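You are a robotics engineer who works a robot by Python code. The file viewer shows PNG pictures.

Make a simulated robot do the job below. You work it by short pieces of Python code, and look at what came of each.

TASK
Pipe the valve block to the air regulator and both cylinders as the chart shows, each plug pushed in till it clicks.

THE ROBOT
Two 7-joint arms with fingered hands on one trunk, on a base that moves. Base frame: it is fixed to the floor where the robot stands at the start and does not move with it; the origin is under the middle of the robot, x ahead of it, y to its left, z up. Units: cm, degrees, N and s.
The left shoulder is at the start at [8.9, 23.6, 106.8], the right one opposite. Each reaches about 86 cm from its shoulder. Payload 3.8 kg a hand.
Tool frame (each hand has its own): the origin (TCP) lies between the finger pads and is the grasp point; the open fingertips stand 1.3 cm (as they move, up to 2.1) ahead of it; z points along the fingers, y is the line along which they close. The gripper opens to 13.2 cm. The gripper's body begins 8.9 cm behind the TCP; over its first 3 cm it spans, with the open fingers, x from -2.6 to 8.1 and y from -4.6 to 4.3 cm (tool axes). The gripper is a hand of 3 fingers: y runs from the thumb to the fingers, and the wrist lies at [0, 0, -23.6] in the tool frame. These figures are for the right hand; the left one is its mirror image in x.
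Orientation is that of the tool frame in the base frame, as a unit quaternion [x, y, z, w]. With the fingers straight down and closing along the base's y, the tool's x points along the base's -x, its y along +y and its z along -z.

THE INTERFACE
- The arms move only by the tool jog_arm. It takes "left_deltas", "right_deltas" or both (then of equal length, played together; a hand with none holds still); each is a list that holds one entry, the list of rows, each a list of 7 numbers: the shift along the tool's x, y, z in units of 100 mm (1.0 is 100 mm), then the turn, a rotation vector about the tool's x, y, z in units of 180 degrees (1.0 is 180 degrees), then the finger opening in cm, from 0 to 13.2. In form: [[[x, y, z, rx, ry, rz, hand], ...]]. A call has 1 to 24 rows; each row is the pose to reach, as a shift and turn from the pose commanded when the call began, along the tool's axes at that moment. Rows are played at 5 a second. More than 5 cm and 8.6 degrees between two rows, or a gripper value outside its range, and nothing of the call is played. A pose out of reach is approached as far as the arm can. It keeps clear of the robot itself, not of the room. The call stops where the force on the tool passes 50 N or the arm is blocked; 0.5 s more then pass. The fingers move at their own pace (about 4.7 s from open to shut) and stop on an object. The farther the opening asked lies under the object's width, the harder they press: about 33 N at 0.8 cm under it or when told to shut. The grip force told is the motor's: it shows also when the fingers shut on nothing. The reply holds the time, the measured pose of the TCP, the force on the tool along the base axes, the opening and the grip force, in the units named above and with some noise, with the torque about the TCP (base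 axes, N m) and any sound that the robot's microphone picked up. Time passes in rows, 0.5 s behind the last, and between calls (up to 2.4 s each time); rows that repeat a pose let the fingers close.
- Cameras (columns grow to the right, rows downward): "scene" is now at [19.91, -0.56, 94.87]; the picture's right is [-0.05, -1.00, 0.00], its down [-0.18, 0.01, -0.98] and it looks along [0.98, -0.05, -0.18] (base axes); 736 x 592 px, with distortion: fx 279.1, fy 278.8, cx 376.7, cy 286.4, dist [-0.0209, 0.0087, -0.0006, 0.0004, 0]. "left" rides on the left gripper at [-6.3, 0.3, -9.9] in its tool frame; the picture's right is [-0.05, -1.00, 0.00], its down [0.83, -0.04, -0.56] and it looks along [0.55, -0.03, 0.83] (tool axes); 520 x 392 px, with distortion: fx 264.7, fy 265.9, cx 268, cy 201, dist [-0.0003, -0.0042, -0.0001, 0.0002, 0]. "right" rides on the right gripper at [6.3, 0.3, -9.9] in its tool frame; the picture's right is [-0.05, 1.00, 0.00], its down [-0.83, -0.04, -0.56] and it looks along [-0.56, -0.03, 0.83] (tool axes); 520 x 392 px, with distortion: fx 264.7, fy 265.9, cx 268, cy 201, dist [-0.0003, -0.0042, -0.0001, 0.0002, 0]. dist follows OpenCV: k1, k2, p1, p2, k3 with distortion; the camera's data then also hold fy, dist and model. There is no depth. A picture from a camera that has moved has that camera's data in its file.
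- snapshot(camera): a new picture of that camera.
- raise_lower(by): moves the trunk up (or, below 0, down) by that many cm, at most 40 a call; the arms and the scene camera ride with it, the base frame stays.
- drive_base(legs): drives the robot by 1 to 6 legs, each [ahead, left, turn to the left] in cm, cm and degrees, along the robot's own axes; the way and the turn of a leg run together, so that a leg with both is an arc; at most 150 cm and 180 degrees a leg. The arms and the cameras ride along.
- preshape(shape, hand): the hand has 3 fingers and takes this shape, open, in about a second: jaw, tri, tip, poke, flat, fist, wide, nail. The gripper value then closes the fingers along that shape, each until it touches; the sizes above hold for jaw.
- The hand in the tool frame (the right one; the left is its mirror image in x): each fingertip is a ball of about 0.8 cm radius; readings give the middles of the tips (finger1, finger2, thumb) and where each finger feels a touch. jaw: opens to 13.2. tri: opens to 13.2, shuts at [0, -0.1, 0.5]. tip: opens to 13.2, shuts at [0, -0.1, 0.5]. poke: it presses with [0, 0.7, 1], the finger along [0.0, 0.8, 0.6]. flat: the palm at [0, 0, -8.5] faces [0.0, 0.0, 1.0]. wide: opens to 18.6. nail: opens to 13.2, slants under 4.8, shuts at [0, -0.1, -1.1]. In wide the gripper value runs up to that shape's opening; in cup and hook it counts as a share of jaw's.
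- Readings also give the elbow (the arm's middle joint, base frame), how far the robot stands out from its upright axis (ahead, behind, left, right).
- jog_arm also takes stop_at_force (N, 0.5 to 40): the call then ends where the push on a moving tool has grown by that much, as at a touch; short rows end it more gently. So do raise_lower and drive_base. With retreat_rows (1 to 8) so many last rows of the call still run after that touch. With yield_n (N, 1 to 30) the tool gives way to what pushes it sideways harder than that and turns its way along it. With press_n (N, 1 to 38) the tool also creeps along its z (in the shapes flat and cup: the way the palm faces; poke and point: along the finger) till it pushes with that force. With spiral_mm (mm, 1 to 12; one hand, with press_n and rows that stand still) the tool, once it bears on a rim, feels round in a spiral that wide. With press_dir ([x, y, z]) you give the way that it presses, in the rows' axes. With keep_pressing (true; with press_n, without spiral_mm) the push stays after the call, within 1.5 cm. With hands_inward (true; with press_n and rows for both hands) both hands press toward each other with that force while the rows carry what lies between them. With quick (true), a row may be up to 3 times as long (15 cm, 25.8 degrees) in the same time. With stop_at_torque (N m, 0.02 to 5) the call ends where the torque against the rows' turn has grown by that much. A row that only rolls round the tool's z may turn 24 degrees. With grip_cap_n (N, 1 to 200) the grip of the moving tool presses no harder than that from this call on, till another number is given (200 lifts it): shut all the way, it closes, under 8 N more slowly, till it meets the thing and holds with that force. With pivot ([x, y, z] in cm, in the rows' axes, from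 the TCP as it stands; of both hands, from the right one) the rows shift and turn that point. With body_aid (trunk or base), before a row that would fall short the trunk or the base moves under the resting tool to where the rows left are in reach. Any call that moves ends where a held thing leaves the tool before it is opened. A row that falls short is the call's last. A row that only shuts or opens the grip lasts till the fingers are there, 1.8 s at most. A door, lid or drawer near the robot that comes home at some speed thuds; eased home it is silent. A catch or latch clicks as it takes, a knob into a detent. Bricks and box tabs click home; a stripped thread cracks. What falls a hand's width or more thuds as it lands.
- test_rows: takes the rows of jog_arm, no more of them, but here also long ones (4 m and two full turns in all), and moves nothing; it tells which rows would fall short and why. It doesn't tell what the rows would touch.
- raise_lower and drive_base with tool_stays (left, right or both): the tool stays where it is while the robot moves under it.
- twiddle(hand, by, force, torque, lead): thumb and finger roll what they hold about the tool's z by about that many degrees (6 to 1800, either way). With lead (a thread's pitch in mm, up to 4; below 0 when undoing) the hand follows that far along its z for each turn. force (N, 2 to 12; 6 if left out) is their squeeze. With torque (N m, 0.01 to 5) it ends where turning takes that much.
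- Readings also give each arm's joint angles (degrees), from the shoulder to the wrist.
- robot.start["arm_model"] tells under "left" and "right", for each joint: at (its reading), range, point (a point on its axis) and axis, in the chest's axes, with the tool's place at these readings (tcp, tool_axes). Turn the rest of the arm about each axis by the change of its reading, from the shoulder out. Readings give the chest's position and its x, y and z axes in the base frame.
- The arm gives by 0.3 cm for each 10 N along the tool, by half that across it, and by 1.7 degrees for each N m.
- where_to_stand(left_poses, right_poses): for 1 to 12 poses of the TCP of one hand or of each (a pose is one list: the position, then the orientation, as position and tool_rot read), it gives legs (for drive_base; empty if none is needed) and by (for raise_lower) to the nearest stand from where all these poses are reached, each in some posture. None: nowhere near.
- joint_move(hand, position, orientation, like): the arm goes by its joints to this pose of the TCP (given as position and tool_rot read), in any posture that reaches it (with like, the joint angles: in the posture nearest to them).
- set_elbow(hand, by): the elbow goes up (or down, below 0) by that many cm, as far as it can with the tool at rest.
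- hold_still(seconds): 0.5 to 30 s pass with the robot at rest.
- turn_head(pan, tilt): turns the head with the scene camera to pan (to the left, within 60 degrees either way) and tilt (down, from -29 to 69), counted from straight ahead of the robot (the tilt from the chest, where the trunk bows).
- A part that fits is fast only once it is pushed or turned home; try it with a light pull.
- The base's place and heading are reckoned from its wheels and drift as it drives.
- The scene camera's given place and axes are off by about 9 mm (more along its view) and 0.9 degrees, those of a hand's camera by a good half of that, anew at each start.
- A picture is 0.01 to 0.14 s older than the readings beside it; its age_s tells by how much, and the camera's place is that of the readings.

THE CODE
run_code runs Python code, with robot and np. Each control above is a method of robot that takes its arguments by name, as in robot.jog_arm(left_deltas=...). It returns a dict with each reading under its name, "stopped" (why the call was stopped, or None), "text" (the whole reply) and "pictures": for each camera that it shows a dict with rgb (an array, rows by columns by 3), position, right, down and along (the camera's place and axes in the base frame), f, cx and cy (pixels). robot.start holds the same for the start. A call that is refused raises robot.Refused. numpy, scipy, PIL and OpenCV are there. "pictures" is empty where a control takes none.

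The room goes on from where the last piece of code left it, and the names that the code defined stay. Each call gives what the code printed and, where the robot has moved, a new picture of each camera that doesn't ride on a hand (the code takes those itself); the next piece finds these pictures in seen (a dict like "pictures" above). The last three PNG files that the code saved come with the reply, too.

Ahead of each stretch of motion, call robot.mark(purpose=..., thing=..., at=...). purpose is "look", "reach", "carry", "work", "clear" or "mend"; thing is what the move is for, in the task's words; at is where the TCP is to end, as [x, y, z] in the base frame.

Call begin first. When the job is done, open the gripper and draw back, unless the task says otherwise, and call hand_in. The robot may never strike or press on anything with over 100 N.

Request:
begin()

```text
The code runs in /workdir/runs/start0.
time: 0.0
left_position: [39.08, 20.28, 98.76]
left_tool_rot: [0.0, 1.0, 0.0, 0.0]
left_wrist_force: [-0.4, -1.3, 0.3]
left_moment: [0.01, -0.02, -0.03]
left_finger_gap: 13.17
left_grasp_force: 0.1
left_shape: jaw
left_fingertips: [[-1.19, 7.32, 0.44], [1.24, 7.43, 0.51], [0.05, -7.48, 0.38]]
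left_joint angles: [98.3, 71.2, -33.0, 124.7, -69.8, 115.2, -8.9]
left_elbow: [31.98, 46.07, 108.61]
right_position: [28.52, -10.75, 120.21]
right_tool_rot: [-0.001, 1.0, 0.0, -0.001]
right_wrist_force: [0.2, 0.0, -0.2]
right_moment: [-0.01, 0.01, -0.01]
right_finger_gap: 13.18
right_grasp_force: 0.1
right_shape: jaw
right_fingertips: [[1.26, 7.46, 0.53], [-1.2, 7.4, 0.51], [0.06, -7.51, 0.37]]
right_joint angles: [154.0, 62.6, -57.6, 105.5, 142.5, -115.2, 6.8]
right_elbow: [29.52, -36.53, 128.83]
trunk travel left (down, up): [-36.7, 11.4]
robot x, y, heading: [0.26, 0.01, 0.1]
stands out: [47.7, 28.0, 53.4, 43.8]
chest position: [4.32, -0.11, 106.69]
chest axes: [[0.8867, 0.0, -0.4623], [0.0, 1.0, 0.0], [0.4623, 0.0, 0.8867]]
head pan, tilt: [-3.0, 10.3]
at 0 s; pictures: scene
```

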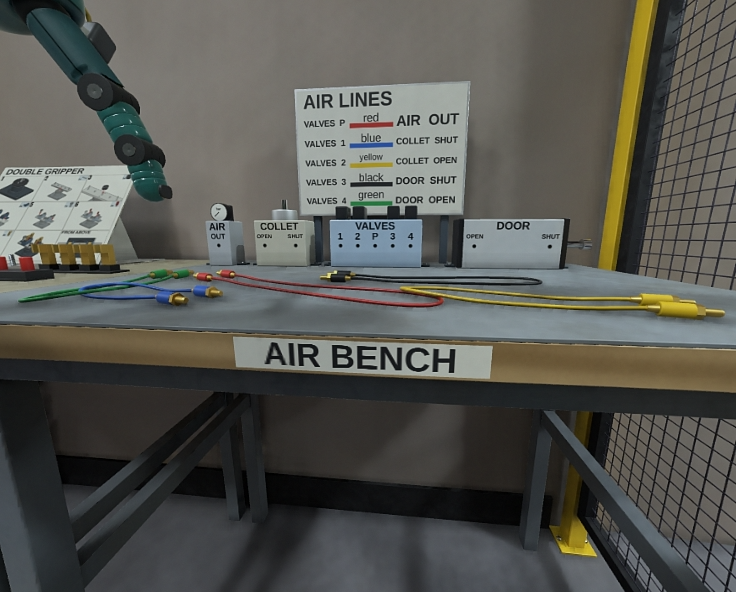

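```python
import numpy as np, cv2, json
from PIL import Image
s=robot.start
print(s.keys())
for k,v in s.items():
    if k not in('pictures','text'): print(k,v)
print({k:(v if k!='rgb' else v.shape) for k,v in s['pictures']['scene'].items()})
P={}
for c in ['scene','left','right']:
    r=robot.snapshot(camera=c)
    p=r['pictures'][c];P[c]=p
    print(c,{k:(v if k!='rgb' else v.shape) for k,v in p.items()})
im=Image.fromarray(P['scene']['rgb']);im.crop((0,60,736,360)).resize((1840,750),Image.LANCZOS).save('scene.png')
Image.fromarray(P['left']['rgb']).resize((1040,784),Image.LANCZOS).save('l.png');Image.fromarray(P['right']['rgb']).resize((1040,784),Image.LANCZOS).save('r.png')
```

```text
dict_keys(['stopped', 'text', 'time', 'left_position', 'left_tool_rot', 'left_wrist_force', 'left_moment', 'left_finger_gap', 'left_grasp_force', 'left_shape', 'left_fingertips', 'left_joint angles', 'left_elbow', 'right_position', 'right_tool_rot', 'right_wrist_force', 'right_moment', 'right_finger_gap', 'right_grasp_force', 'right_shape', 'right_fingertips', 'right_joint angles', 'right_elbow', 'trunk travel left (down, up)', 'robot x, y, heading', 'stands out', 'chest position', 'chest axes', 'head pan, tilt', 'pictures', 'arm_model'])
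stopped None
time 0.0
left_position [39.08, 20.28, 98.76]
left_tool_rot [0.0, 1.0, 0.0, 0.0]
left_wrist_force [-0.4, -1.3, 0.3]
left_moment [0.01, -0.02, -0.03]
left_finger_gap 13.17
left_grasp_force 0.1
left_shape jaw
left_fingertips [[-1.19, 7.32, 0.44], [1.24, 7.43, 0.51], [0.05, -7.48, 0.38]]
left_joint angles [98.3, 71.2, -33.0, 124.7, -69.8, 115.2, -8.9]
left_elbow [31.98, 46.07, 108.61]
right_position [28.52, -10.75, 120.21]
right_tool_rot [-0.001, 1.0, 0.0, -0.001]
right_wrist_force [0.2, 0.0, -0.2]
right_moment [-0.01, 0.01, -0.01]
right_finger_gap 13.18
right_grasp_force 0.1
right_shape jaw
right_fingertips [[1.26, 7.46, 0.53], [-1.2, 7.4, 0.51], [0.06, -7.51, 0.37]]
right_joint angles [154.0, 62.6, -57.6, 105.5, 142.5, -115.2, 6.8]
right_elbow [29.52, -36.53, 128.83]
trunk travel left (down, up) [-36.7, 11.4]
robot x, y, heading [0.26, 0.01, 0.1]
stands out [47.7, 28.0, 53.4, 43.8]
chest position [4.32, -0.11, 106.69]
chest axes [[0.8867, 0.0, -0.4623], [0.0, 1.0, 0.0], [0.4623, 0.0, 0.8867]]
head pan, tilt [-3.0, 10.3]
arm_model {'left': {'at': [98.27, 71.15, -32.97, 124.72, -69.81, 115.16, -8.86], 'range': [[-66.0, 170.0], [-23.0, 147.0], [-147.0, 147.0], [2.0, 144.0], [-164.0, 164.0], [-115.0, 115.0], [-172.0, 172.0]], 'point': [[2.0, 17.39, 0.0], [4.02, 23.6, 2.23], [9.65, 30.83, 5.32], [23.72, 46.02, 14.79], [24.97, 38.36, 21.05], [23.5, 20.26, 29.99], [26.04, 20.26, 25.11]], 'axis': [[0.0, -0.9553, -0.2955], [-0.1439, -0.2924, 0.9454], [-0.5822, -0.7475, -0.3198], [0.7496, -0.3412, -0.5671], [0.0729, 0.8942, -0.4416], [0.8761, 0.1542, 0.4567], [-0.4623, 0.0002, 0.8867]], 'slides': [False, False, False, False, False, False, False], 'tcp': [34.42, 20.26, 9.03], 'tool_axes': [[-0.8867, -0.0001, -0.4623], [0.0, 1.0, -0.0002], [0.4623, -0.0002, -0.8867]]}, 'right':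 {'at': [154.01, 62.61, -57.63, 105.48, 142.51, -115.17, 6.79], 'range': [[-66.0, 170.0], [-23.0, 147.0], [-147.0, 147.0], [2.0, 144.0], [-164.0, 164.0], [-115.0, 115.0], [-172.0, 172.0]], 'point': [[2.0, -17.39, 0.0], [2.89, -23.15, 3.7], [5.87, -27.92, 11.57], [12.17, -36.72, 31.59], [10.1, -28.94, 37.48], [4.19, -10.76, 44.11], [6.74, -10.76, 39.24]], 'axis': [[0.0, -0.9553, 0.2955], [0.8988, -0.1295, -0.4187], [0.3076, -0.494, 0.8132], [-0.9263, -0.3509, 0.1373], [-0.2918, 0.8985, 0.3279], [0.8801, 0.118, 0.4599], [0.4631, 0.0006, -0.8863]], 'slides': [False, False, False, False, False, False, False], 'tcp': [15.13, -10.75, 23.17], 'tool_axes': [[-0.8863, 0.0002, -0.4631], [-0.0001, 1.0, 0.0006], [0.4631, 0.0006, -0.8863]]}}
{'position': array([19.91, -0.56, 94.87]), 'right': array([-0.0526, -0.9986,  0.    ]), 'down': array([-0.1787,  0.0094, -0.9839]), 'along': array([ 0.9825, -0.0517, -0.179 ]), 'f': 279.1, 'cx': 376.7, 'cy': 286.4, 'fy': 278.8, 'dist': array([-0.0209,  0.0087, -0.0006,  0.0004,  0.    ]), 'model': 'radial', 'age_s': 0.046, 'rgb': (592, 736, 3)}
scene {'position': array([19.91, -0.56, 94.87]), 'right': array([-0.0526, -0.9986,  0.    ]), 'down': array([-0.1787,  0.0094, -0.9839]), 'along': array([ 0.9825, -0.0517, -0.179 ]), 'f': 279.1, 'cx': 376.7, 'cy': 286.4, 'fy': 278.8, 'dist': array([-0.0209,  0.0087, -0.0006,  0.0004,  0.    ]), 'model': 'radial', 'age_s': 0.046, 'rgb': (592, 736, 3)}
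left {'position': array([ 45.21,  20.55, 108.56]), 'right': array([ 5.220e-02, -9.986e-01,  9.000e-04]), 'down': array([-0.831 , -0.0429,  0.5547]), 'along': array([-0.5539, -0.0296, -0.8321]), 'f': 264.7, 'cx': 268.0, 'cy': 201.0, 'fy': 265.9, 'dist': array([-0.0003, -0.0042, -0.0001,  0.0002,  0.    ]), 'model': 'radial', 'age_s': 0.016, 'rgb': (392, 520, 3)}
right {'position': array([ 22.23, -10.34, 130.02]), 'right': array([0.0529, 0.9986, 0.0011]), 'down': array([ 0.8301, -0.0446,  0.5558]), 'along': array([ 0.555 , -0.0285, -0.8313]), 'f': 264.7, 'cx': 268.0, 'cy': 201.0, 'fy': 265.9, 'dist': array([-0.0003, -0.0042, -0.0001,  0.0002,  0.    ]), 'model': 'radial', 'age_s': 0.047, 'rgb': (392, 520, 3)}
at 0 s; pictures: scene.png, l.png, r.png
```

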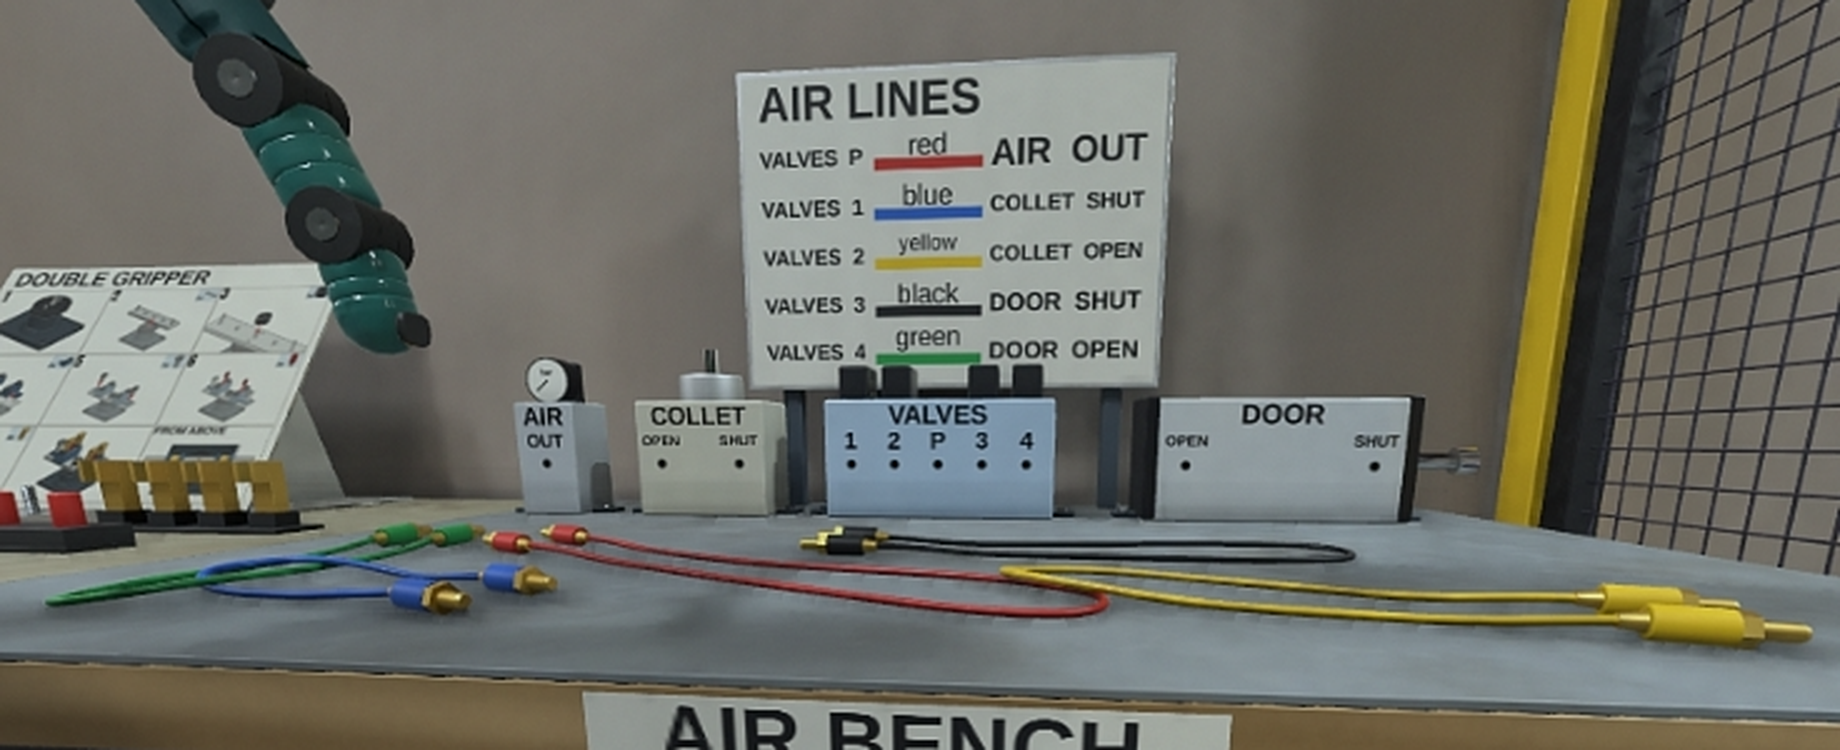

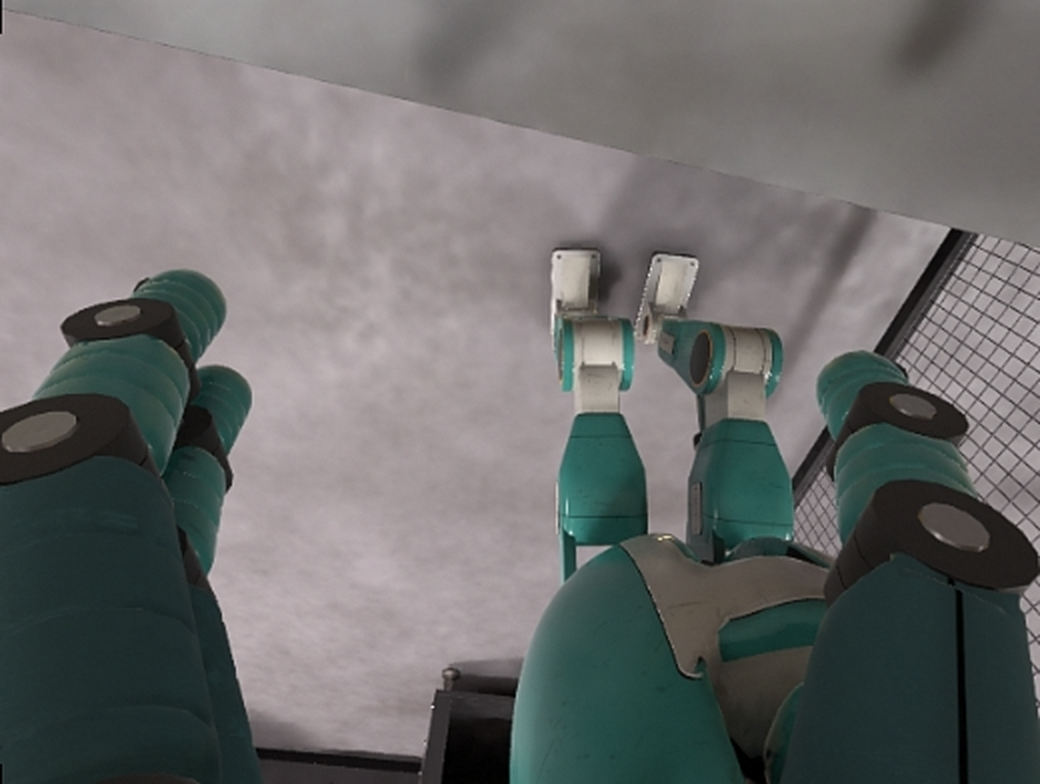

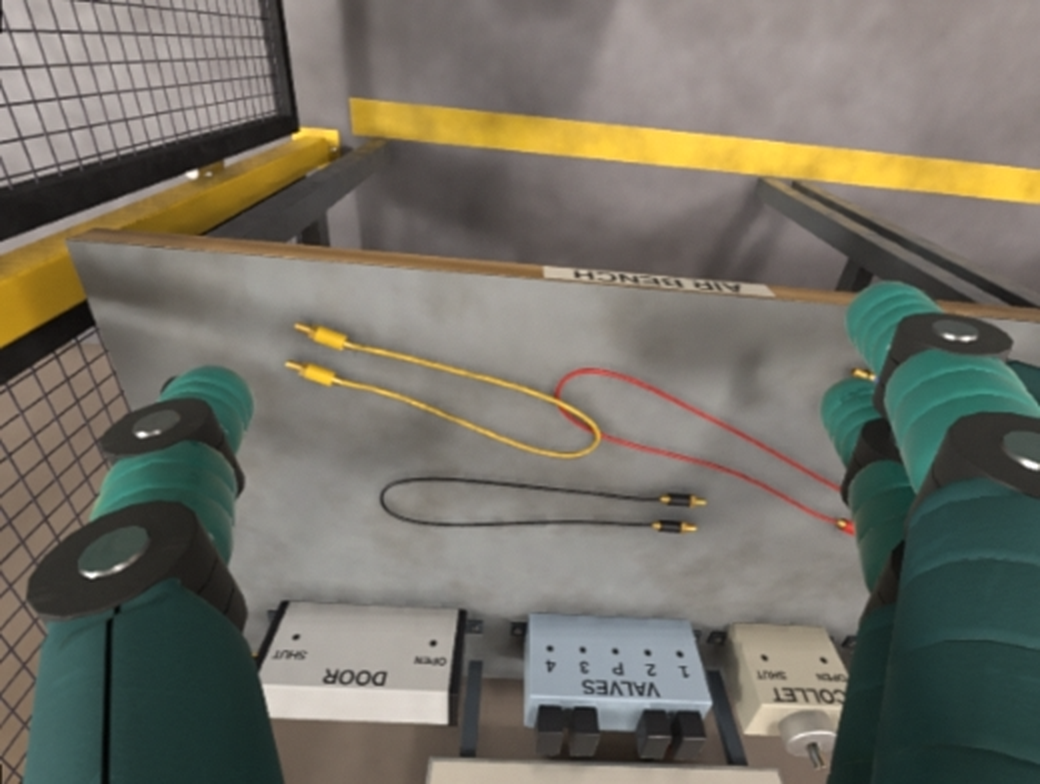

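```python
from scipy.spatial.transform import Rotation as Rot
from scipy.optimize import least_squares
np.set_printoptions(precision=2,suppress=True,linewidth=160)
def K(p): return np.array([[p['f'],0,p['cx']],[0,p['fy'],p['cy']],[0,0,1.]])
def camR(p):
    R=np.array([p['right'],p['down'],p['along']],float).T
    U,_,V=np.linalg.svd(R);return U@V
def ray(p,uv):
    n=cv2.undistortPoints(np.array([[uv]],float),K(p),np.array(p['dist'],float))[0,0]
    d=camR(p)@np.array([n[0],n[1],1.]);return np.array(p['position'],float),d/np.linalg.norm(d)
def proj(p,X):
    X=np.atleast_2d(np.array(X,float));c=(X-np.array(p['position']))@camR(p)
    return cv2.projectPoints(c,np.zeros(3),np.zeros(3),K(p),np.array(p['dist'],float))[0][:,0]
def tri(*obs):
    A=np.zeros((3,3));b=np.zeros(3);rs=[]
    for p,uv in obs:
        o,d=ray(p,uv);M=np.eye(3)-np.outer(d,d);A+=M;b+=M@o;rs.append((o,M))
    X=np.linalg.solve(A,b);return X,[round(float(np.linalg.norm(M@(X-o))),2) for o,M in rs]
def onz(p,uv,z):
    o,d=ray(p,uv);return o+d*(z-o[2])/d[2]
def crop(p,box,sc,name,grid=0):
    x0,y0,x1,y1=box
    im=Image.fromarray(p['rgb']).crop(box).resize((int((x1-x0)*sc),int((y1-y0)*sc)),Image.BICUBIC)
    a=np.array(im)
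    if grid:
        for x in range((x0//grid+1)*grid,x1,grid):
            X=int((x-x0+.5)*sc);cv2.line(a,(X,0),(X,8),(255,0,255),1);cv2.putText(a,str(x),(X+2,20),0,.4,(255,0,255),1)
        for y in range((y0//grid+1)*grid,y1,grid):
            Y=int((y-y0+.5)*sc);cv2.line(a,(0,Y),(8,Y),(255,0,255),1);cv2.putText(a,str(y),(10,Y+4),0,.4,(255,0,255),1)
    Image.fromarray(a).save(name)
def dark(p,uv,r=4):
    g=cv2.cvtColor(p['rgb'],cv2.COLOR_RGB2GRAY).astype(float)
    u,v=uv
    for _ in range(3):
        x,y=int(round(u)),int(round(v));w=g[y-r:y+r+1,x-r:x+r+1]
        bg=np.median(np.r_[w[0],w[-1],w[:,0],w[:,-1]]);d=np.clip(bg-w-0.15*(bg-w.min()),0,None)
        yy,xx=np.mgrid[y-r:y+r+1,x-r:x+r+1];u,v=(d*xx).sum()/d.sum(),(d*yy).sum()/d.sum()
    return np.array([u,v])
def avg(c,n=5):
    ps=[robot.snapshot(camera=c)['pictures'][c] for _ in range(n)]
    p=dict(ps[-1]);p['rgb']=np.mean([q['rgb'].astype(float) for q in ps],0).round().astype(np.uint8)
    for k in('position','right','down','along'):p[k]=np.mean([q[k] for q in ps],0)
    return p
S0=avg('scene');R0=avg('right')
hs={'air':(546,463),'copen':(662,463),'cshut':(739,463),'1':(851,464),'2':(894,464),'P':(937,464),'3':(981,464),'4':(1026,464),'dopen':(1185,465),'dshut':(1374,466)}
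hs={k:dark(S0,(v[0]/2.5-.5,v[1]/2.5+60-.5)) for k,v in hs.items()}
hr={'copen':(823,660),'cshut':(765,657),'1':(680,654),'2':(647,652),'P':(614,651),'3':(582,650),'4':(549,648),'dopen':(433,643),'dshut':(296,636)}
hr={k:dark(R0,(v[0]/2-.5,v[1]/2-.5),3) for k,v in hr.items()}
H0={}
for k in hr:
    X,e=tri((S0,hs[k]),(R0,hr[k]));H0[k]=X;print(k,hs[k],hr[k],X,e)
crop(S0,(0,240,368,340),5,'a.png',20);crop(S0,(300,240,736,340),4.2,'b.png',20);crop(R0,(130,140,450,290),5.5,'c.png',20)
print(robot.snapshot(camera='scene')['text'])
```

```text
copen [264.35 244.99] [411.33 329.72] [87.79 22.42 92.71] [0.1, 0.1]
cshut [295.25 245.05] [381.74 328.48] [86.85 14.92 92.69] [0.14, 0.14]
1 [340.14 245.17] [339.42 326.64] [85.51  4.3  92.67] [0.17, 0.17]
2 [357.33 245.23] [323.39 325.97] [85.02  0.31 92.66] [0.18, 0.18]
P [374.65 245.27] [307.2 325.2] [84.5  -3.69 92.65] [0.2, 0.2]
3 [392.25 245.35] [290.91 324.52] [84.01 -7.7  92.64] [0.22, 0.22]
4 [410.01 245.42] [274.52 323.83] [ 83.53 -11.72  92.64] [0.23, 0.23]
dopen [473.76 245.71] [216.12 321.18] [ 81.74 -25.89  92.62] [0.27, 0.27]
dshut [549.39 246.15] [147.59 318.11] [ 79.68 -42.24  92.59] [0.28, 0.28]
taken
at 0 s; pictures: a.png, b.png, c.png
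```

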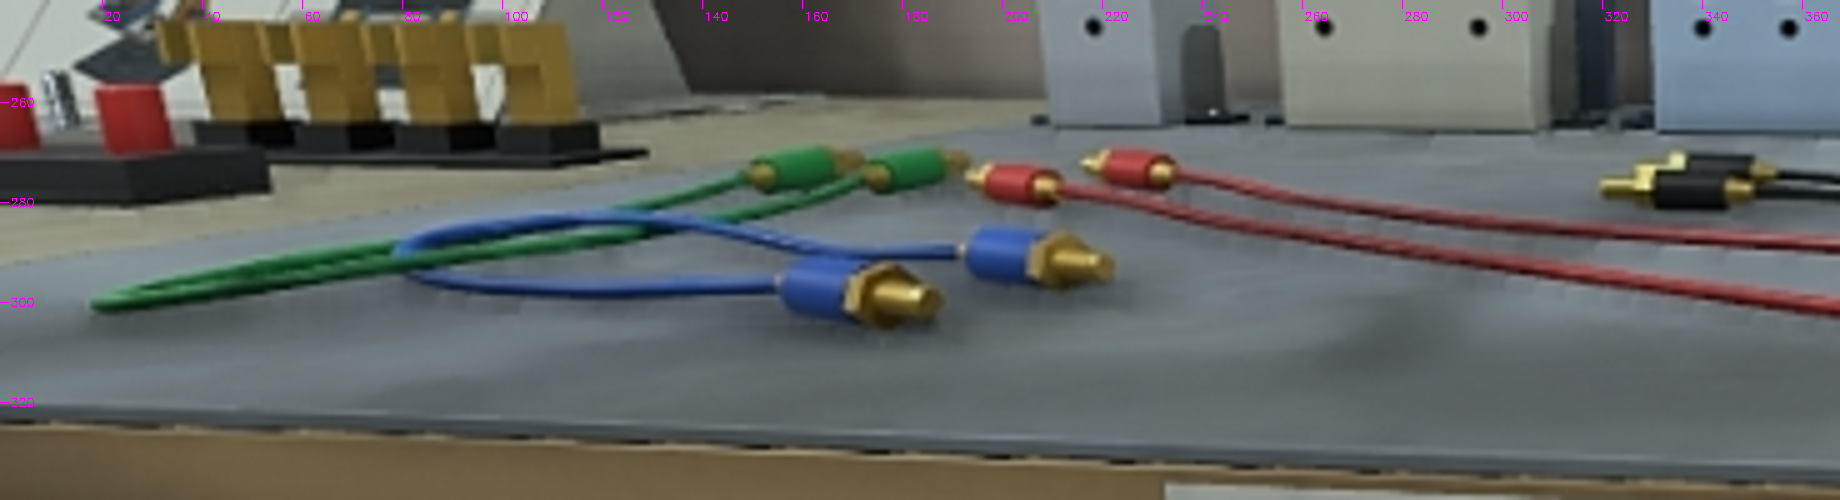

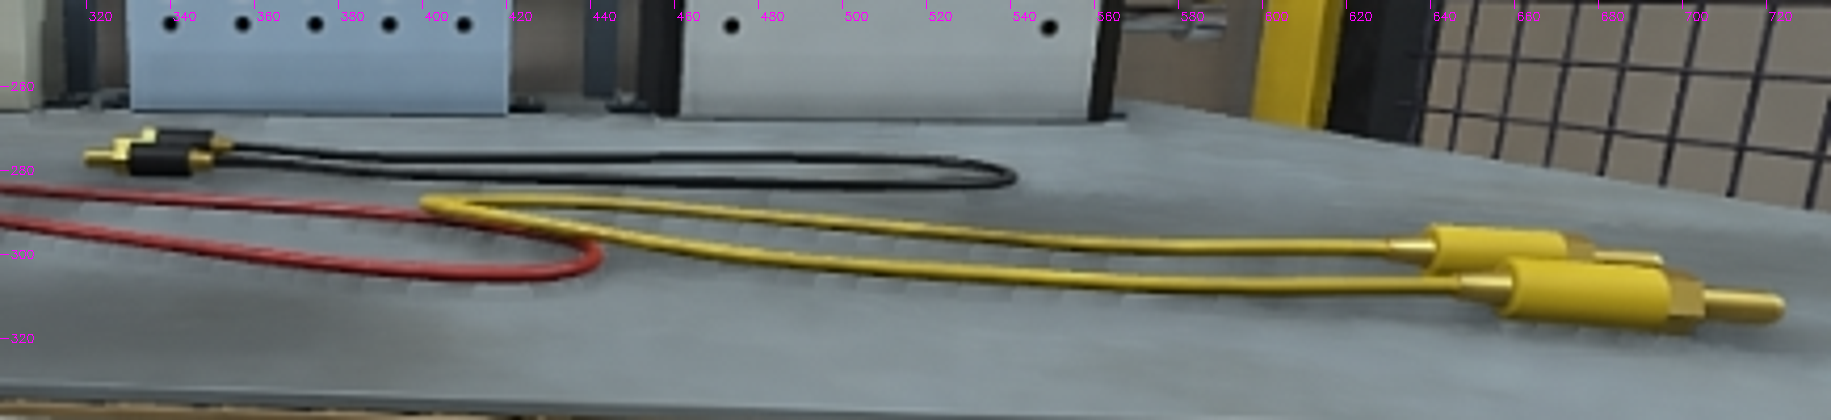

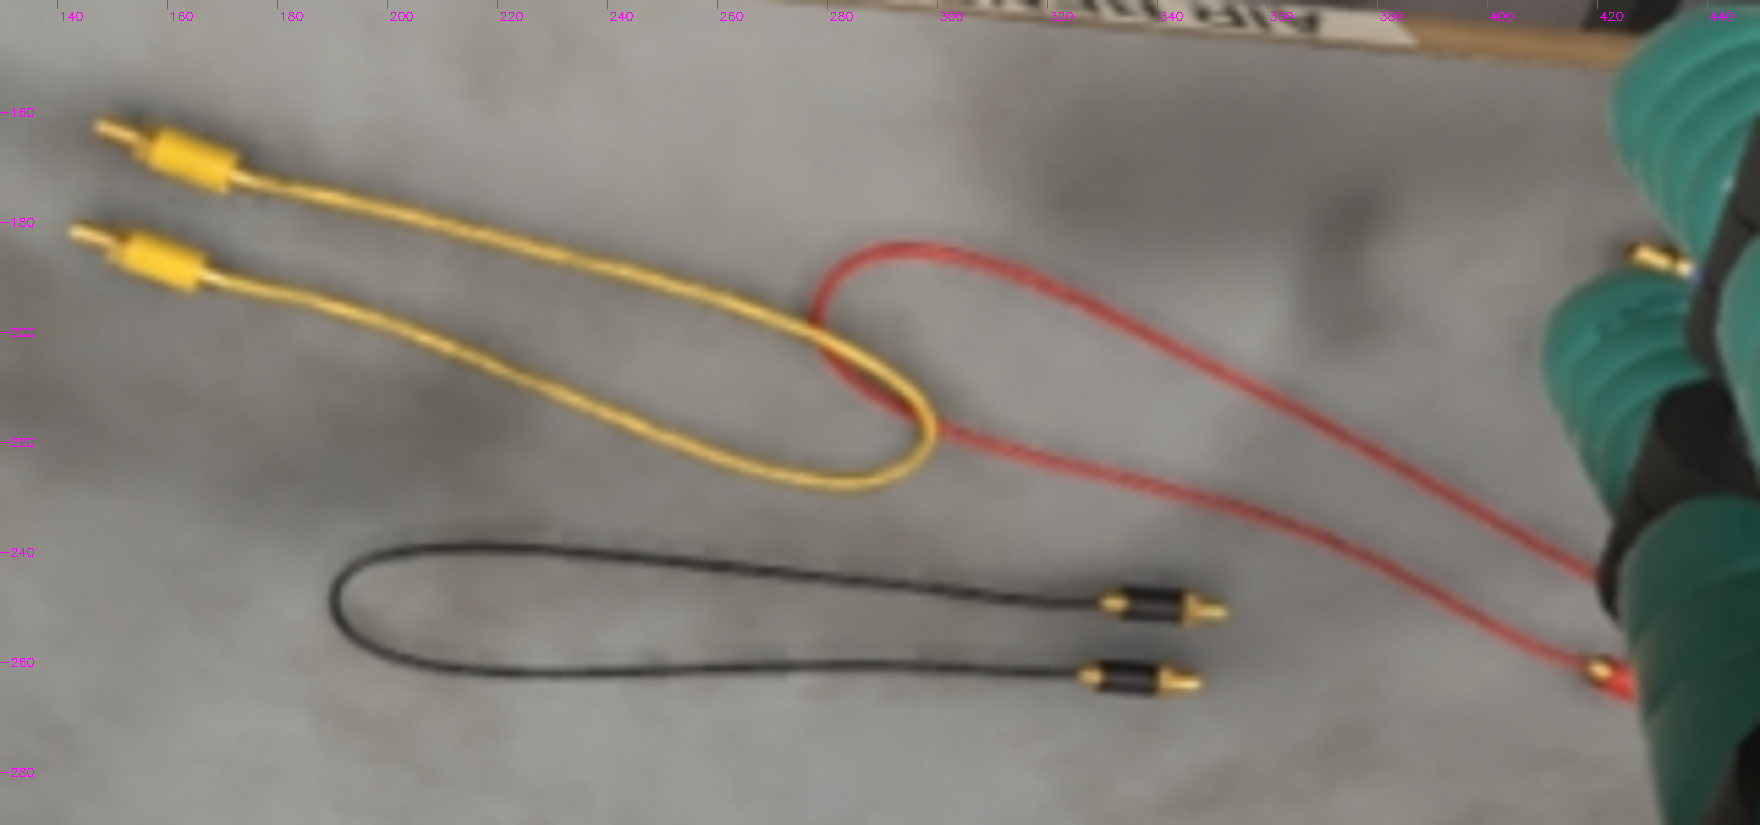

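```python
def A_(x,y):return (x/5-.5,y/5+240-.5)
def B_(x,y):return (x/4.2+300-.5,y/4.2+240-.5)
def C_(x,y):return (x/5.5+130-.5,y/5.5+140-.5)
pts={'y1tip':(B_(1783,309),C_(95,125)),'y1front':(B_(1668,299),C_(152,143)),'y1rear':(B_(1505,287),C_(235,175)),'y1tail':(B_(1457,285),C_(262,183)),
'y2tip':(B_(1662,264),C_(69,230)),'y2rear':(B_(1432,249),C_(203,274)),'y2tail':(B_(1387,247),C_(228,281)),
'k1tip':(B_(84,157),C_(1227,611)),'k1front':(B_(129,158),C_(1184,607)),'k1rear':(B_(191,159),C_(1124,604)),'k1tail':(B_(215,159),C_(1100,602)),
'k2tail':(B_(234,145),C_(1077,676)),'kloop':(B_(1012,177),C_(335,600)),'yloop':(B_(424,203),C_(932,430)),'r2tail':(A_(1170,174),C_(1588,667))}
for k,(a,b) in pts.items(): print(k,*tri((S0,a),(R0,b)))
print('valve base L',*tri((S0,B_(131,111)),(R0,(690/2,622/2))))
print('valve base R',*tri((S0,B_(508,115)),(R0,(530/2,614/2))))
print('valve top R',*tri((S0,(1056/2.5,398/2.5+60)),(R0,(526/2,697/2))))
print('label',*tri((S0,(492,346)),(R0,(543/2,279/2))),*tri((S0,(234,337)),(R0,(774/2,297/2))))
```

```text
y1tip [ 41.26 -32.13  88.23] [0.32, 0.32]
y1front [ 41.94 -30.48  88.28] [0.32, 0.32]
y1rear [ 43.17 -28.16  88.27] [0.29, 0.29]
y1tail [ 43.5  -27.37  88.24] [0.28, 0.28]
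y2tip [ 44.9  -34.1   88.28] [0.32, 0.32]
y2rear [ 46.74 -30.15  88.29] [0.28, 0.28]
y2tail [ 47.1  -29.37  88.26] [0.32, 0.32]
k1tip [63.81  5.98 88.44] [0.17, 0.17]
k1front [63.51  4.27 88.43] [0.17, 0.17]
k1rear [63.26  1.94 88.41] [0.19, 0.19]
k1tail [63.1   1.01 88.42] [0.22, 0.22]
k2tail [67.23  0.4  88.38] [0.22, 0.22]
kloop [ 62.25 -29.25  87.61] [0.22, 0.22]
yloop [54.45 -5.63 88.3 ] [0.24, 0.24]
r2tail [67.7  21.   88.43] [0.18, 0.18]
valve base L [86.48  6.83 87.78] [0.05, 0.05]
valve base R [ 83.75 -14.21  87.71] [0.14, 0.14]
valve top R [ 83.63 -14.46  98.47] [0.26, 0.26]
label [ 38.77 -10.34  86.78] [0.27, 0.27] [41.16  9.4  87.05] [0.12, 0.12]
at 0 s; pictures: none, as the robot has not moved
```

```python
for k,(a,b) in {'b1':(A_(932,303),A_(778,285)),'b2':(A_(1104,266),A_(960,251)),'g1':(A_(860,159),A_(750,177)),'g2':(A_(966,161),A_(866,180)),'r1':(A_(968,177),A_(1058,189)),'r2':(A_(1083,162),A_(1172,174)),'gloop':(A_(95,303),A_(400,256))}.items():
    for z in (88.35,88.5):
        t=onz(S0,a,z);r=onz(S0,b,z);d=t-r
        print(k,z,t,r,round(np.linalg.norm(d),2),round(np.degrees(np.arctan2(d[1],d[0]))))
AM=robot.start['arm_model']
def fk(hand,q,chest_p,chest_R,allp=False):
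    m=AM[hand];R=np.eye(3);t=np.zeros(3);pp=[]
    for i in range(7):
        a=np.array(m['axis'][i]);p=np.array(m['point'][i]);pp.append(R@p+t)
        Ri=Rot.from_rotvec(a/np.linalg.norm(a)*np.radians(q[i]-m['at'][i])).as_matrix()
        t=R@(p-Ri@p)+t;R=R@Ri
    X=chest_p+chest_R@(R@np.array(m['tcp'])+t);Rt=chest_R@R@np.array(m['tool_axes']).T
    if allp:return X,Rt,[chest_p+chest_R@p for p in pp]
    return X,Rt
cp=np.array(s['chest position']);cR=np.array(s['chest axes']).T
print(fk('right',s['right_joint angles'],cp,cR,True))
def Rtool(yaw,tilt):
    # right hand, plug points along tool -x; fingers lean forward by tilt
    return (Rot.from_euler('z',yaw,degrees=True)*Rot.from_euler('y',-tilt,degrees=True)*Rot.from_quat([0,1,0,0])).as_matrix()
def pose(p,R):return list(map(float,p))+list(map(float,Rot.from_matrix(R).as_quat()))
print(Rtool(0,10))
for name,ps in {'black':[pose([63.4,3,88.8],Rtool(82,8)),pose([67.5,2.5,88.8],Rtool(82,8)),pose([82,-7.5,93],Rtool(-7,8)),pose([77.7,-42,93],Rtool(-7,8))],
 'yellow':[pose([42.5,-29,88.8],Rtool(-115,8)),pose([83,0.5,93],Rtool(-7,8))],
 'left':[pose([87,34,93],Rtool(-7,8)),pose([83,-3.5,93],Rtool(-7,8)),pose([48,20,88.8],Rtool(-125,8)),pose([72,38,88.8],Rtool(0,8))]}.items():
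    r=robot.where_to_stand(right_poses=ps);print(name,r['text'])
crop(S0,(0,0,200,220),5,'a.png',20)
```

```text
b1 88.35 [48.79 17.67 88.35] [50.73 22.15 88.35] 4.88 -113
b1 88.5 [48.12 17.25 88.5 ] [50.02 21.63 88.5 ] 4.77 -113
b2 88.35 [52.52 16.   88.35] [54.58 20.49 88.35] 4.95 -115
b2 88.5 [51.77 15.62 88.5 ] [53.78 20.01 88.5 ] 4.83 -115
g1 88.35 [73.48 35.24 88.35] [68.6  35.73 88.35] 4.91 -6
g1 88.5 [72.25 34.42 88.5 ] [67.48 34.89 88.5 ] 4.79 -6
g2 88.35 [72.65 30.86 88.35] [67.64 31.23 88.35] 5.03 -4
g2 88.5 [71.44 30.13 88.5 ] [66.54 30.5  88.5 ] 4.91 -4
r1 88.35 [68.21 28.21 88.35] [65.19 23.62 88.35] 5.49 57
r1 88.5 [67.1  27.54 88.5 ] [64.14 23.07 88.5 ] 5.37 57
r2 88.35 [72.12 26.32 88.35] [68.61 21.54 88.35] 5.93 54
r2 88.5 [70.92 25.7  88.5 ] [67.49 21.03 88.5 ] 5.79 54
gloop 88.35 [49.58 34.93 88.35] [54.55 33.76 88.35] 5.11 167
gloop 88.5 [48.9  34.12 88.5 ] [53.76 32.97 88.5 ] 4.99 167
(array([ 28.44, -10.87, 120.24]), array([[-1., -0.,  0.],
       [-0.,  1.,  0.],
       [-0.,  0., -1.]]), [array([  6.09, -17.5 , 105.77]), array([  8.59, -23.26, 108.63]), array([ 14.88, -28.03, 114.23]), array([ 29.72, -36.83, 129.07]), array([ 30.6 , -29.05, 135.25]), array([ 28.41, -10.87, 143.86]), array([ 28.43, -10.87, 138.36])])
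[[-0.98  0.    0.17]
 [ 0.    1.    0.  ]
 [-0.17  0.   -0.98]]
black legs: [[22.5, 0.0, 0.0]]
by: 0.0
yellow legs: [[22.5, 22.5, 0.0]]
by: 0.0
left legs: [[22.5, 22.5, 0.0], [0.0, 0.0, 30.0]]
by: -10.0
at 0 s; pictures: scene, a.png
```

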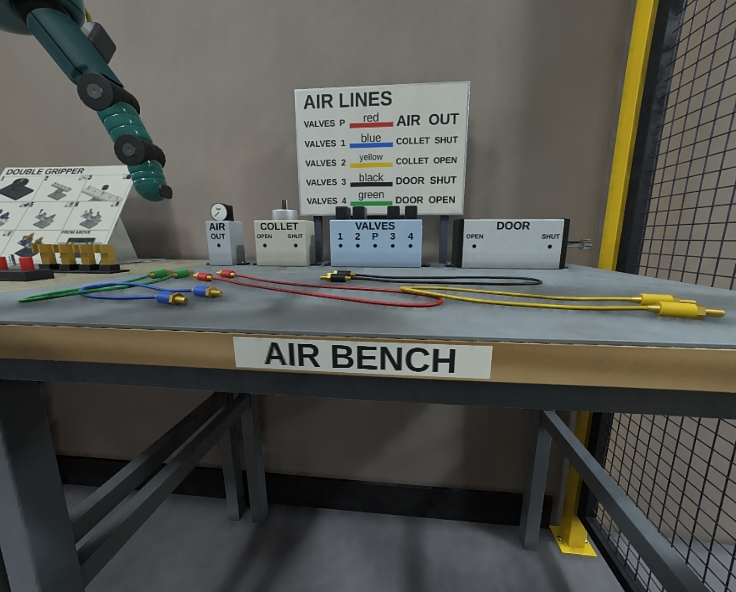

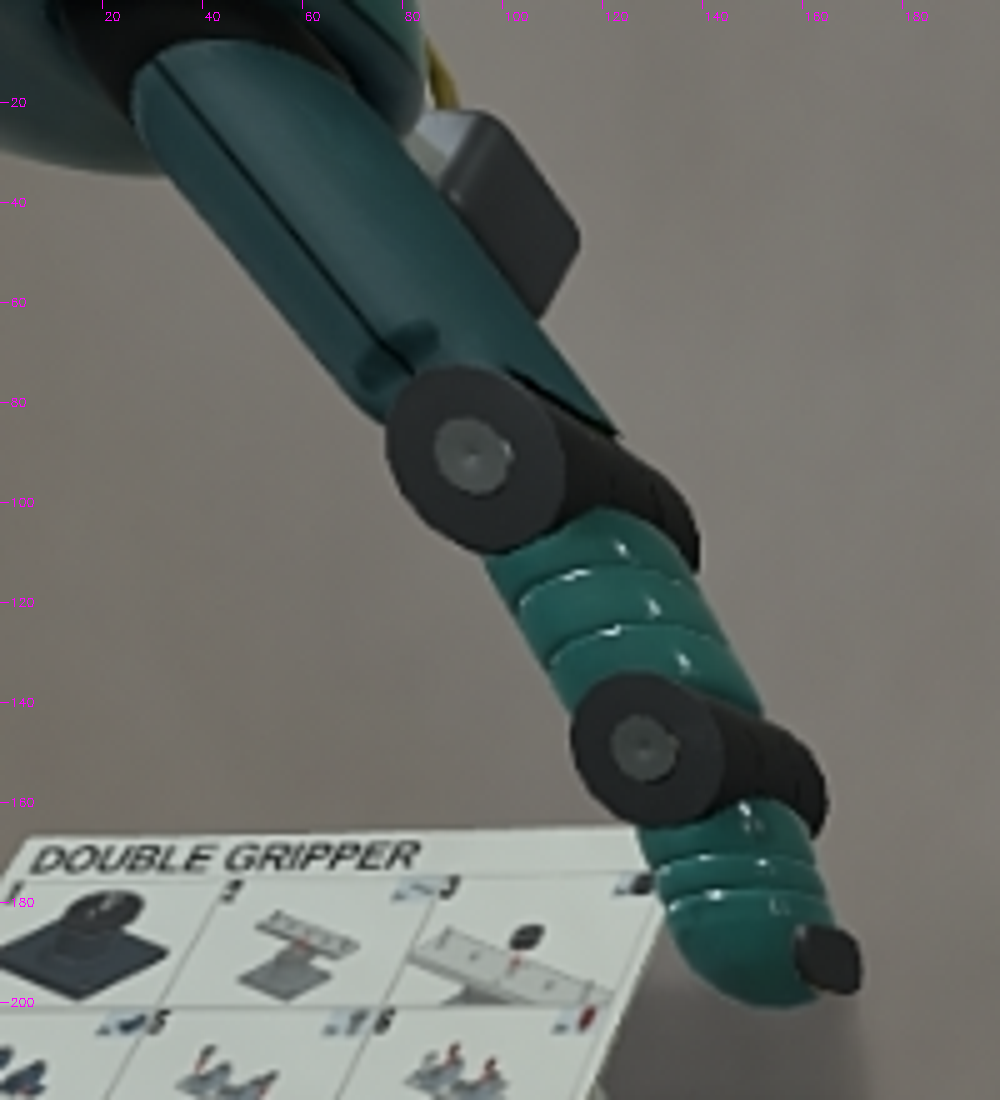

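```python
L0=P['left']
def ony(p,uv,y):
    o,d=ray(p,uv);return o+d*(y-o[1])/d[1]
for n,uv,ys in [('lknee',(598,320),(8,10)),('rknee',(745,325),(-8,-10)),('lfoot',(576,250),(8,10)),('rfoot',(675,255),(-8,-10)),('belly',(665,537),(5,8)),('belly2',(780,560),(0,-3)),('side',(520,700),(10,13)),('slot',(780,620),(0,))]:
    print(n,[ony(L0,(uv[0]/2,uv[1]/2),y) for y in ys])
print('edge',onz(L0,(0,5),87.5),onz(L0,(260,63),87.5),onz(L0,(519,122),87.5))
print('foot',onz(L0,(288,125),2),onz(L0,(337,127),2))
def ik(hand,X,R,cp,cR,q0):
    lo,hi=np.array(AM[hand]['range']).T
    q0=np.clip(q0,lo+.5,hi-.5)
    def f(q):
        x,r=fk(hand,q,cp,cR);return np.r_[x-X,np.degrees(Rot.from_matrix(r@R.T).as_rotvec())*.5,(q-q0)*0.002]
    o=least_squares(f,q0,bounds=(lo,hi));return o.x,np.linalg.norm(o.fun[:6])
def chest_at(x,y,h,dz=0):
    Rz=Rot.from_euler('z',h,degrees=True).as_matrix()
    return np.array([x,y,dz])+Rz@cp,Rz@cR
T={'k1':([63.4,3,88.8],82),'k2':([67.5,2.5,88.8],82),'3':([82,-7.5,93],-7),'dshut':([77.7,-42,93],-7),'dopen':([79.7,-25.6,93],-7),'1':([83.5,4.5,93],-7),'cshut':([85,15,93],-7),'copen':([85.8,22.6,93],-7),'air':([87.2,34.4,93],-7),
'y1':([42.5,-29,88.8],-115),'y2':([46,-31,88.8],-115),'b1':([49.7,20,88.8],-114),'g1':([70,35,88.8],-5),'r1':([66,25,88.8],56)}
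for st in [(20,-2,-7,0),(22,15,-7,0),(24,30,-7,0),(25,40,-7,0),(22,15,-7,10)]:
    print(st)
    c1,c2=chest_at(*st)
    for k,(X,yw) in T.items():
        q,e=ik('right',np.array(X),Rtool(yw,8),c1,c2,np.array([120,50,-50,80,130,-100,0.]))
        print('  ',k,q.round(0),round(e,1))
```

```text
lknee [array([ 7.58,  8.  , 26.3 ]), array([13.58, 10.  , 39.41])]
rknee [array([16.98, -8.  , 46.22]), array([ 15.  , -10.  ,  41.85])]
lfoot [array([  2.96,   8.  , -25.37]), array([ 9.7 , 10.  , -4.03])]
rfoot [array([13.54, -8.  ,  8.09]), array([ 11.33, -10.  ,   1.06])]
belly [array([ 4.01,  5.  , 70.71]), array([11.96,  8.  , 78.01])]
belly2 [array([13.46,  0.  , 81.31]), array([ 8.82, -3.  , 77.33])]
side [array([-414.26,   10.  , -125.83]), array([-283.61,   13.  ,  -59.18])]
slot [array([ 9.97,  0.  , 84.11])]
edge [45.42 37.88 87.5 ] [42.88 20.98 87.5 ] [39.79  0.11 87.5 ]
foot [11.6  10.56  2.  ] [11.82 -9.49  2.  ]
(20, -2, -7, 0)
   k1 [118.  29. -69.  97.  93. -87. -85.] 0.0
   k2 [118.  29. -70.  88.  93. -87. -93.] 0.0
   3 [126.  29. -77.  60.  92. -91. -32.] 0.0
   dshut [109.  74. -66.  79.  92. -92. -59.] 0.0
   dopen [116.  56. -70.  80.  90. -93. -40.] 0.0
   1 [134.  -3. -83.  11.  99. -89. -48.] 0.7
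   cshut [136.  -9. -86.  11. 102. -82. -41.] 6.0
   copen [137. -14. -86.  11. 102. -76. -37.] 10.2
   air [139. -19. -86.  11. 102. -67. -31.] 17.4
   y1 [  79.   73.  -29.  144.  111. -115.  110.] 4.5
   y2 [  74.   76.  -24.  144.  106. -115.  104.] 1.7
   b1 [147.  -8. -86.  65. 119. -85. 117.] 0.0
   g1 [143. -23. -90.  21. 109. -73. -19.] 9.3
   r1 [138. -18. -76.  24. 100. -83. -82.] 0.0
(22, 15, -7, 0)
   k1 [104.  57. -59. 119.  95. -92. -93.] 0.0
   k2 [ 106.   56.  -61.  110.   94.  -91. -100.] 0.0
   3 [117.  55. -70.  79.  90. -93. -39.] 0.0
   dshut [106.  81. -67.  58.  94. -90. -87.] 0.0
   dopen [109.  74. -66.  79.  92. -92. -60.] 0.0
   1 [123.  38. -75.  68.  91. -91. -33.] 0.0
   cshut [129.  18. -79.  44.  94. -90. -36.] 0.0
   copen [134.  -3. -84.  11. 100. -89. -47.] 1.3
   air [137. -11. -85.  11. 102. -80. -40.] 7.3
   y1 [ 56. 147. -45. 144. 115. -57.  45.] 0.5
   y2 [101. 128. -76. 139. 101. -83.  53.] 0.0
   b1 [140.  22. -86. 111. 113. -79. 132.] 0.0
   g1 [135.  -5. -80.  47.  95. -87. -12.] 0.0
   r1 [123.  21. -73.  89.  91. -85. -58.] 0.0
(24, 30, -7, 0)
   k1 [  91.   84.  -50.  125.  101.  -88. -115.] 0.0
   k2 [  93.   79.  -52.  116.  100.  -90. -119.] 0.0
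   3 [110.  72. -66.  81.  91. -92. -55.] 0.0
   dshut [ 113.   71.  -84.   11.  104.  -87. -124.] 2.4
   dopen [106.  81. -67.  61.  94. -90. -84.] 0.0
   1 [115.  59. -69.  81.  90. -93. -41.] 0.0
   cshut [121.  44. -73.  73.  91. -92. -34.] 0.0
   copen [125.  33. -76.  63.  92. -91. -32.] 0.0
   air [132.   5. -81.  24.  96. -90. -42.] 0.0
   y1 [101. 142. -88. 123. 100. -78.  22.] 0.0
   y2 [ 99. 135. -86. 116. 101. -78.  21.] 0.0
   b1 [127.  47. -77. 139. 108. -87. 135.] 0.0
   g1 [124.  25. -75.  92.  89. -90.   2.] 0.0
   r1 [112.  46. -65. 115.  91. -90. -59.] 0.0
(25, 40, -7, 0)
   k1 [  92.  101.  -60.  120.  108.  -80. -136.] 0.0
   k2 [  90.   94.  -55.  111.  105.  -85. -138.] 0.0
   3 [107.  78. -66.  72.  93. -91. -70.] 0.0
   dshut [ 109.   76.  -86.   11.  107.  -80. -130.] 7.7
   dopen [ 111.   74.  -74.   27.   96.  -91. -110.] 0.0
   1 [111.  69. -67.  81.  91. -92. -53.] 0.0
   cshut [116.  57. -70.  80.  90. -93. -42.] 0.0
   copen [120.  48. -72.  75.  90. -92. -36.] 0.0
   air [126.  29. -77.  59.  92. -91. -33.] 0.0
   y1 [ 98. 138. -92. 102. 103. -75.   4.] 0.0
   y2 [ 96. 131. -89.  94. 104. -76.   2.] 0.0
   b1 [  94.   55.  -43.  144.  108. -115.  129.] 2.1
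   g1 [117.  41. -71. 109.  88. -93.   1.] 0.0
   r1 [103.  63. -58. 124.  93. -91. -68.] 0.0
(22, 15, -7, 10)
   k1 [ 99.  56. -72. 119.  84. -79. -94.] 0.0
   k2 [ 100.   55.  -72.  110.   86.  -79. -101.] 0.0
   3 [108.  53. -74.  82.  85. -83. -37.] 0.0
   dshut [ 95.  79. -68.  61.  95. -78. -86.] 0.0
   dopen [100.  73. -69.  81.  88. -80. -58.] 0.0
   1 [115.  36. -79.  70.  86. -82. -30.] 0.0
   cshut [121.  17. -82.  47.  90. -81. -33.] 0.0
   copen [125.  -6. -85.  11.  96. -81. -46.] 0.9
   air [128. -14. -87.  11.  97. -73. -38.] 7.0
   y1 [ 14. 147. -31. 144.  93. -28.  67.] 0.2
   y2 [ 89. 121. -86. 139.  84. -67.  61.] 0.0
   b1 [115.  15. -81. 111.  90. -91. 137.] 0.0
   g1 [125.  -8. -86.  46.  90. -79. -10.] 0.0
   r1 [116.  19. -81.  89.  83. -77. -57.] 0.0
at 0 s; pictures: none, as the robot has not moved
```

```python
ST={'r':robot.start}
VIEWS=[]
def upd(r,show=True):
    ST['r']=r
    if show:
        print('t',r['time'],'stop:',r['stopped'],'pos',r['right_position'],'F',r['right_wrist_force'],'M',r['right_moment'],'gap',r['right_finger_gap'],'grip',r['right_grasp_force'])
        known=set(robot.start.keys())
        for k,v in r.items():
            if k not in known: print('   ',k,v)
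    return r
def tcp(hand='right'):
    r=ST['r'];return np.array(r[hand+'_position'],float),Rot.from_quat(r[hand+'_tool_rot']).as_matrix()
def look(c,n=3):
    p=avg(c,n);p['cam']=c;p['tcp']=tcp();p['base']=ST['r']['robot x, y, heading'];VIEWS.append(p);return p
for p,c in((S0,'scene'),(R0,'right')):
    p['cam']=c;p['tcp']=tcp();p['base']=ST['r']['robot x, y, heading'];VIEWS.append(p)
robot.mark(purpose='reach',thing='black hose plug',at=[67.5,2.5,88.8])
r=upd(robot.raise_lower(by=10));print(r['text'])
S1=look('scene');R1=look('right');L1=look('left')
Image.fromarray(L1['rgb']).resize((1040,784),Image.BICUBIC).save('l.png');Image.fromarray(R1['rgb']).resize((1040,784),Image.BICUBIC).save('r.png')
print(S1['position'],S1['along'])
```

```text
t 1.8 stop: None pos [28.69, -10.77, 130.08] F [0.0, 0.7, 0.6] M [0.03, -0.01, 0.01] gap 13.18 grip 0.0
time: 1.8
left_position: [39.13, 20.29, 108.48]
left_tool_rot: [0.0, 1.0, 0.0, -0.002]
left_wrist_force: [0.4, 0.0, 0.3]
left_moment: [0.02, 0.02, -0.03]
left_finger_gap: 13.17
left_grasp_force: 0.0
left_shape: jaw
left_fingertips: [[-1.19, 7.32, 0.44], [1.24, 7.43, 0.51], [0.05, -7.48, 0.38]]
left_joint angles: [82.8, 63.4, -38.2, 115.3, -77.6, 114.3, -17.6]
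left_elbow: [28.29, 44.8, 119.14]
right_position: [28.69, -10.77, 130.08]
right_tool_rot: [0.0, 1.0, 0.0, -0.004]
right_wrist_force: [0.0, 0.7, 0.6]
right_moment: [0.03, -0.01, 0.01]
right_finger_gap: 13.18
right_grasp_force: 0.0
right_shape: jaw
right_fingertips: [[1.26, 7.46, 0.53], [-1.2, 7.4, 0.51], [0.06, -7.51, 0.37]]
right_joint angles: [131.5, 59.1, -56.8, 101.0, 135.8, -115.2, -1.7]
right_elbow: [25.8, -36.51, 139.11]
trunk travel left (down, up): [-46.7, 1.4]
robot x, y, heading: [0.26, 0.01, 0.1]
stands out: [47.9, 28.0, 52.3, 43.8]
chest position: [-0.4, 0.1, 117.2]
chest axes: [[0.9818, 0.0, -0.1897], [0.0, 1.0, 0.0], [0.1897, 0.0, 0.9818]]
head pan, tilt: [-3.0, 10.3]
[ 21.41  -0.55 107.82] [ 0.98 -0.05 -0.18]
at 2 s; pictures: scene, l.png, r.png
```

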